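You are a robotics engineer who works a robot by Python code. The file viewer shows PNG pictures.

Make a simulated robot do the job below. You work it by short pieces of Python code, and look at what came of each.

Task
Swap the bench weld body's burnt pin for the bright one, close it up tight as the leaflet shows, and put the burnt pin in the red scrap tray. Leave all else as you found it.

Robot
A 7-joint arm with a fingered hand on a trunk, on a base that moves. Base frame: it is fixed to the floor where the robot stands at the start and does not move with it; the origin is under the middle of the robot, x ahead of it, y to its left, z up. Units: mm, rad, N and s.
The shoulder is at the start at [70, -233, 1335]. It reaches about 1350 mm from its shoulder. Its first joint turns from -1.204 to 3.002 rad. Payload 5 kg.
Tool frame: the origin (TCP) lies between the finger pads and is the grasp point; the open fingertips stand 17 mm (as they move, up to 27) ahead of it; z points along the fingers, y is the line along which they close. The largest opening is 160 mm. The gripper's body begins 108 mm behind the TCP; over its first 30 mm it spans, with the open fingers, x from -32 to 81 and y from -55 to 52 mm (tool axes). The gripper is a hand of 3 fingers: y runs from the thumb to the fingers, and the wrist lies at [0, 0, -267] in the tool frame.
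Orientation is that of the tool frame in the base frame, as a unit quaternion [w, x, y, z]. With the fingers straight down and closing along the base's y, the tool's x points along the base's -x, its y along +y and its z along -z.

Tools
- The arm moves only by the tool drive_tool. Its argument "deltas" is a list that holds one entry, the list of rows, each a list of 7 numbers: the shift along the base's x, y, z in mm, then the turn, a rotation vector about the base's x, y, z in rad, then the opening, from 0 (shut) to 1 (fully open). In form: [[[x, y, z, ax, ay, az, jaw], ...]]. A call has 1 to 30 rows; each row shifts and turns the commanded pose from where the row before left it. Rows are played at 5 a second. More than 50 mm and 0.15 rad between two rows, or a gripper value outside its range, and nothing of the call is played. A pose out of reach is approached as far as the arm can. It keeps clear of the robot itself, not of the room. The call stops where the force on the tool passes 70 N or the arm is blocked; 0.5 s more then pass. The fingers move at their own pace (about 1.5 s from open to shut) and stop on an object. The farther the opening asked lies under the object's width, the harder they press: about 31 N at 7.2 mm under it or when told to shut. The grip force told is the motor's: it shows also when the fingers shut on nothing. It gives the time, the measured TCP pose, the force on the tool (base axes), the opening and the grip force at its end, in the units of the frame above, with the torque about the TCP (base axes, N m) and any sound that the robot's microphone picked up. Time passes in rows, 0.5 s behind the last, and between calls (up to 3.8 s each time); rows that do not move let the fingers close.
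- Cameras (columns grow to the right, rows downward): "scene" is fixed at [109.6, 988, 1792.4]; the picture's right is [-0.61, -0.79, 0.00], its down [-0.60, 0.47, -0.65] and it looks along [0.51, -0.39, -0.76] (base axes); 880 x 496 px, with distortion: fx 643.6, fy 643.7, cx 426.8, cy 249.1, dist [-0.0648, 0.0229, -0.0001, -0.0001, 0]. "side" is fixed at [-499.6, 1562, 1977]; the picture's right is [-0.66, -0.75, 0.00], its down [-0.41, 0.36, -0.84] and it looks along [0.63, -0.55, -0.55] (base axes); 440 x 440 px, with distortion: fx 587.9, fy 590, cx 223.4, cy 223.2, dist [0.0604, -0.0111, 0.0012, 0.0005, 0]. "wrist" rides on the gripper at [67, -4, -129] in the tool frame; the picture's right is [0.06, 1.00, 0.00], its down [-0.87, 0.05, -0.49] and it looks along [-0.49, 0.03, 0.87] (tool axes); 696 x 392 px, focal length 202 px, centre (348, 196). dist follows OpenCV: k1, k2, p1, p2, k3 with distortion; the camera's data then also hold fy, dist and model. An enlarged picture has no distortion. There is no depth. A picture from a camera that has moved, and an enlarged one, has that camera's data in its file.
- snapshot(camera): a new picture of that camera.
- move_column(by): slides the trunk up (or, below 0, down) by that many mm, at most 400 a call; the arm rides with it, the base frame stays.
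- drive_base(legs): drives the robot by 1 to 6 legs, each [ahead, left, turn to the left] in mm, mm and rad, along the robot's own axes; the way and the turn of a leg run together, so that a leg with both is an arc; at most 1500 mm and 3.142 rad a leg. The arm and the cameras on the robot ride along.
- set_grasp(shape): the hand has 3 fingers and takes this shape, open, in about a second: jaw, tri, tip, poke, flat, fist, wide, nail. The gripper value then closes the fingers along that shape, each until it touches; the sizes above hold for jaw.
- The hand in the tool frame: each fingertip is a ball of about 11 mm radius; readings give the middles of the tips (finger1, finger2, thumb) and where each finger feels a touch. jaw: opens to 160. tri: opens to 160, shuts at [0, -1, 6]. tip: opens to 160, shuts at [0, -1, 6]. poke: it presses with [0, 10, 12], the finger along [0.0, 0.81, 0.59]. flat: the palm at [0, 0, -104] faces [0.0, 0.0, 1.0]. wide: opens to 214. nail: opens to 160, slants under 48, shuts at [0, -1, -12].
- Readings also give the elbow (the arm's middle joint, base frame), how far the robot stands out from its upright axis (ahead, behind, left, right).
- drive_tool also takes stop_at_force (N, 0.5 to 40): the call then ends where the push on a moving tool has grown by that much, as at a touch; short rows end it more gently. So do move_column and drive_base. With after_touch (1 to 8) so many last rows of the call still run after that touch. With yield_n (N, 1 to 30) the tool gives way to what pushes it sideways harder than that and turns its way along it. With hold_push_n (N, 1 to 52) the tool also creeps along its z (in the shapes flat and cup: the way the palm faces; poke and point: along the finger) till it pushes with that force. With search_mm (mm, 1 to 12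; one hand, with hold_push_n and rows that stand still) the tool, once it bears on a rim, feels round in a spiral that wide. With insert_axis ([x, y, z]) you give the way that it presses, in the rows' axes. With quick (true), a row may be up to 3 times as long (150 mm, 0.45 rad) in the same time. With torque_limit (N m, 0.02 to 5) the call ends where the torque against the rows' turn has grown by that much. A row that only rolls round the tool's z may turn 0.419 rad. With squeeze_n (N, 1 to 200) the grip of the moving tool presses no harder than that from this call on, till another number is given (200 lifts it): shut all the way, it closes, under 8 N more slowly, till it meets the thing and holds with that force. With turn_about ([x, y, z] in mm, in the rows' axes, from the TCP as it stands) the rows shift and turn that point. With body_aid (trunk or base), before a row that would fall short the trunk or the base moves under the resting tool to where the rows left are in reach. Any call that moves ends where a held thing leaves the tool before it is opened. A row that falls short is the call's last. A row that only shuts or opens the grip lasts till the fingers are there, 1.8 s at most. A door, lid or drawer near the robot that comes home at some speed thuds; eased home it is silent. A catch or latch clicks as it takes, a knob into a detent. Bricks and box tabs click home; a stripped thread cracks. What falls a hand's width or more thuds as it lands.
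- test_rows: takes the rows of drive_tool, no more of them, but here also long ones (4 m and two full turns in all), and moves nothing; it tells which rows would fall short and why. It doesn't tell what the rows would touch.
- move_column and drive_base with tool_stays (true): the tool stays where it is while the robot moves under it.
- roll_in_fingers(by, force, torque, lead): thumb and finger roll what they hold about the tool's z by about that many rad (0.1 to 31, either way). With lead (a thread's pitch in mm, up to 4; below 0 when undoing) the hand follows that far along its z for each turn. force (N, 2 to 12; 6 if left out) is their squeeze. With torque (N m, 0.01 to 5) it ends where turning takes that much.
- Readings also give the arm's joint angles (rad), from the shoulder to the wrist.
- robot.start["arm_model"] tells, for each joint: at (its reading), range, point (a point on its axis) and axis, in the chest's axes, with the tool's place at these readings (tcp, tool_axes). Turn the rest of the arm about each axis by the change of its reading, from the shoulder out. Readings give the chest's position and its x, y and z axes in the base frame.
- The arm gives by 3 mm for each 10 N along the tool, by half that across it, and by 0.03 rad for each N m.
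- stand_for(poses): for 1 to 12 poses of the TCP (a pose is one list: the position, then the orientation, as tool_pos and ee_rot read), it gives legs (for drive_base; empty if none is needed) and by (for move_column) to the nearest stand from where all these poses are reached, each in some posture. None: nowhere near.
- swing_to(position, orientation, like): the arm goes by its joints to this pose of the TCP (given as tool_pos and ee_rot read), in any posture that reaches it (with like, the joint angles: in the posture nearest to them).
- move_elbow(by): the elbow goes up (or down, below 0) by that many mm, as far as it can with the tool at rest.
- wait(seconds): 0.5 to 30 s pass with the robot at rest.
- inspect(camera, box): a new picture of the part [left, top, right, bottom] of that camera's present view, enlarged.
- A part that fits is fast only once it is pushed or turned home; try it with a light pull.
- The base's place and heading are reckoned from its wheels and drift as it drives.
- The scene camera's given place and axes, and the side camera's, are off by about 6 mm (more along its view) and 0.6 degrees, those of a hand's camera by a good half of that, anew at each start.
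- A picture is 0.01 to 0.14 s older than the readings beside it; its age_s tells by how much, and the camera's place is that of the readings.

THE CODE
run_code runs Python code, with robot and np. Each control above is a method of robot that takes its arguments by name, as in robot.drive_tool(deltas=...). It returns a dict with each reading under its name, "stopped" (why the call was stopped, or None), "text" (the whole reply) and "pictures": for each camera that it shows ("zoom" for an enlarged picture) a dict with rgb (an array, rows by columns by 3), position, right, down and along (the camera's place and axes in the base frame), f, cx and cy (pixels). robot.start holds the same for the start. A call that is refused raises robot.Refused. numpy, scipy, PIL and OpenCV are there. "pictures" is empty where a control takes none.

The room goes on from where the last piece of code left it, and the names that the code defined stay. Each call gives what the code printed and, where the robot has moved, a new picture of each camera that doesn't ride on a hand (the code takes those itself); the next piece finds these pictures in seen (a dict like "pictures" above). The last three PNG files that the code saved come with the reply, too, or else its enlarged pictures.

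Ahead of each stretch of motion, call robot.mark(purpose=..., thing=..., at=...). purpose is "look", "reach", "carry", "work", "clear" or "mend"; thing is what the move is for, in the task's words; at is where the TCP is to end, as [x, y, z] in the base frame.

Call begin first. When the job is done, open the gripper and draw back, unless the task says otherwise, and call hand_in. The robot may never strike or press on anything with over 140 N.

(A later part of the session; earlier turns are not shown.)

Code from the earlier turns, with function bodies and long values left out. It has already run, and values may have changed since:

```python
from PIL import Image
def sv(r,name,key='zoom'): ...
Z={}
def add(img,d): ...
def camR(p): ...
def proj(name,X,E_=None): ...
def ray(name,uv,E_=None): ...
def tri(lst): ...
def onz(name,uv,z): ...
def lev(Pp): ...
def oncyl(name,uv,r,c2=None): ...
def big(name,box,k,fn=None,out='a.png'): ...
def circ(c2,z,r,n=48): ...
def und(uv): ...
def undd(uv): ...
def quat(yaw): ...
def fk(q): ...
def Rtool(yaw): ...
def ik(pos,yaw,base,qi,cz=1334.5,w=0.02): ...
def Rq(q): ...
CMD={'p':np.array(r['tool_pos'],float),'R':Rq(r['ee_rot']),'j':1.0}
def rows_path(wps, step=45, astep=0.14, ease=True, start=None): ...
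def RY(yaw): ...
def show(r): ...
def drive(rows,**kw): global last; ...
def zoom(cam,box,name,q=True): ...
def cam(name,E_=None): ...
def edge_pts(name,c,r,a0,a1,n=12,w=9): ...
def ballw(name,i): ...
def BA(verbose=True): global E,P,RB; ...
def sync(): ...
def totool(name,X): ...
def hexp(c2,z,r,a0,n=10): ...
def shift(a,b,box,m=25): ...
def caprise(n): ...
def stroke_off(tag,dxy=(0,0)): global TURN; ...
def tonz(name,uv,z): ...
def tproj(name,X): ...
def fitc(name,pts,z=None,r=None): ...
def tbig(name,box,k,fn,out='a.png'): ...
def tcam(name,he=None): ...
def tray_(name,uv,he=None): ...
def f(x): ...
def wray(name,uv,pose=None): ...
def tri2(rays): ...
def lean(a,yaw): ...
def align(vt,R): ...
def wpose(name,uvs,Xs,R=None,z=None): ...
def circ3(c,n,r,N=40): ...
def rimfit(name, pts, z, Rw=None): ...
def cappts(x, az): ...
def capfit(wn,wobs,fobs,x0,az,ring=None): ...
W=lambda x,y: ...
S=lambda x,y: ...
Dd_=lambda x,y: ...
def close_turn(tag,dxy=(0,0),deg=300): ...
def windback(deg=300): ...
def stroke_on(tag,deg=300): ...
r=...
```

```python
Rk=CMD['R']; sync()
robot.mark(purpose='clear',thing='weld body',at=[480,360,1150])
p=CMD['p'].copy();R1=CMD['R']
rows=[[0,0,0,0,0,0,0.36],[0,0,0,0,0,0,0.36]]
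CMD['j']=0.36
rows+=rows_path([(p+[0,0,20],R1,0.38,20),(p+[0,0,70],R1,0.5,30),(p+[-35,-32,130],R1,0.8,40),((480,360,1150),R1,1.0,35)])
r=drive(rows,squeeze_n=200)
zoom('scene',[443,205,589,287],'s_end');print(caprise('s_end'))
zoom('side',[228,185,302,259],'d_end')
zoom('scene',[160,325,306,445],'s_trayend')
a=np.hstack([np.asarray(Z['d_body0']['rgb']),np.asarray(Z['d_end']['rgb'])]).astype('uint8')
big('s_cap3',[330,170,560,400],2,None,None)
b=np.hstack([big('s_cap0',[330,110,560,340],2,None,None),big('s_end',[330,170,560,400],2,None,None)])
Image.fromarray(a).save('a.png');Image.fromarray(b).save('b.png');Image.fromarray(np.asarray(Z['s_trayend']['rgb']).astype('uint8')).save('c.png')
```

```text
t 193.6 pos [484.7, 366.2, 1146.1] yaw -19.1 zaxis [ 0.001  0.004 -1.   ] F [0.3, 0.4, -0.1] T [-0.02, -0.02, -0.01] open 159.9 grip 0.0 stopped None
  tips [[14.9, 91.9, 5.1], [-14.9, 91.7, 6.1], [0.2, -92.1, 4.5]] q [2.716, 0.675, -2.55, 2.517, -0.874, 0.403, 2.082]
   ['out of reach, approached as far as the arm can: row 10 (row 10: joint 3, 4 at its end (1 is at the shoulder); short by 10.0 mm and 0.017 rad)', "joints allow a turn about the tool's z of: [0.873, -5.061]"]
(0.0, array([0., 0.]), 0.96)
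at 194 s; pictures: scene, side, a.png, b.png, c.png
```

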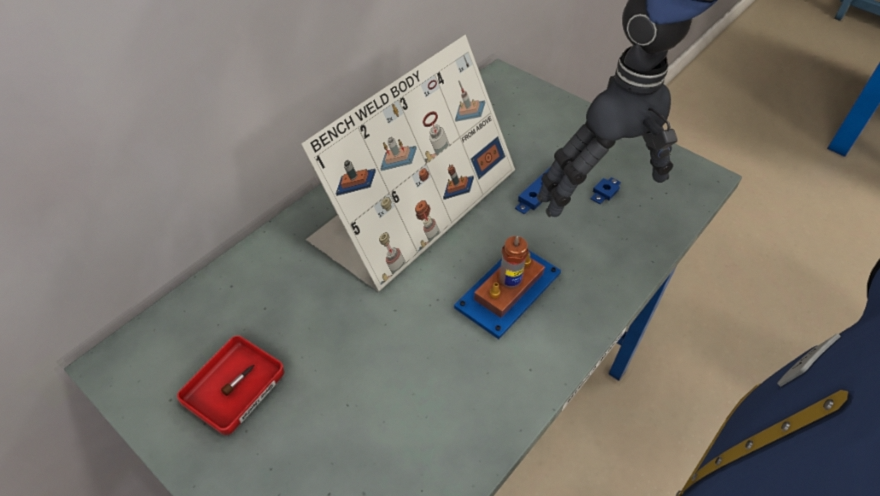

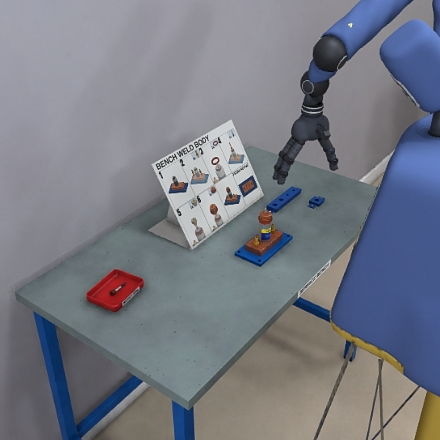

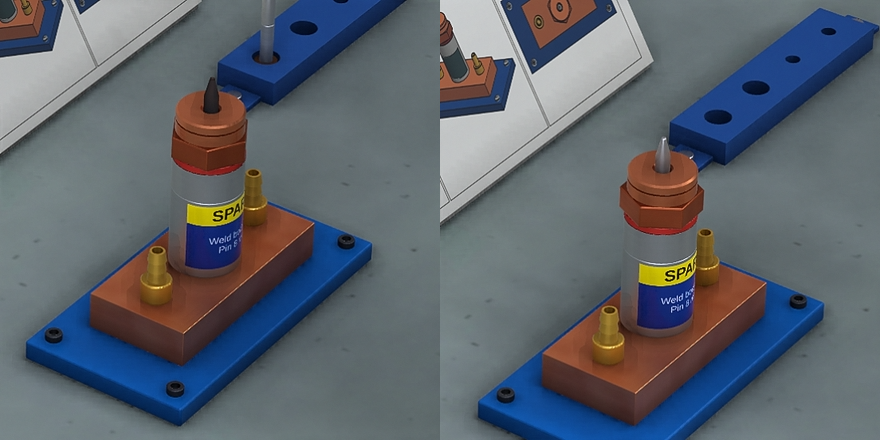

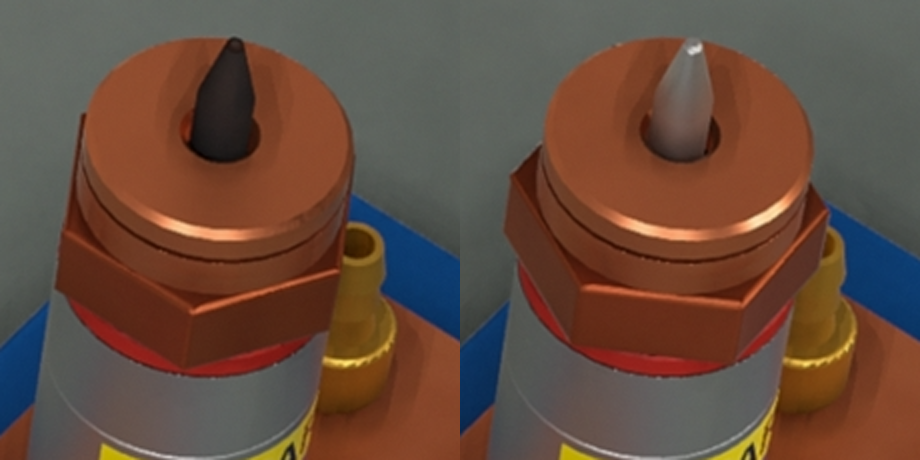

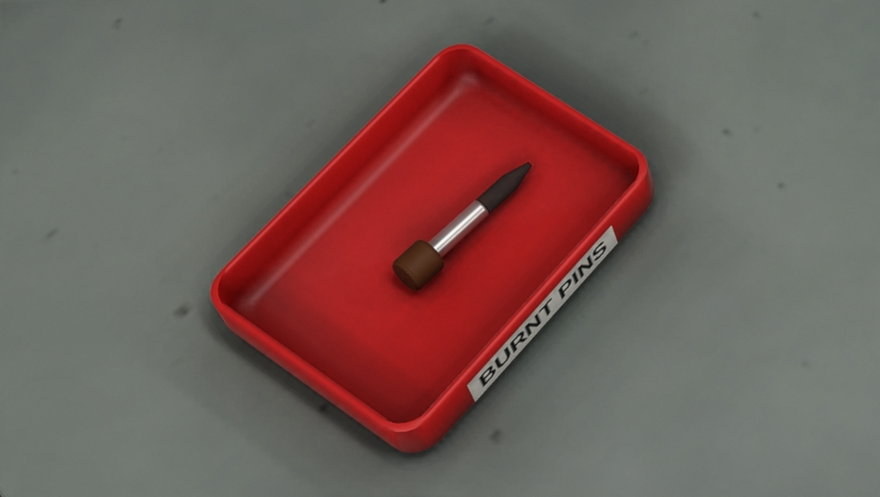

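Request:
hand_in()

```text
Handed in.
```

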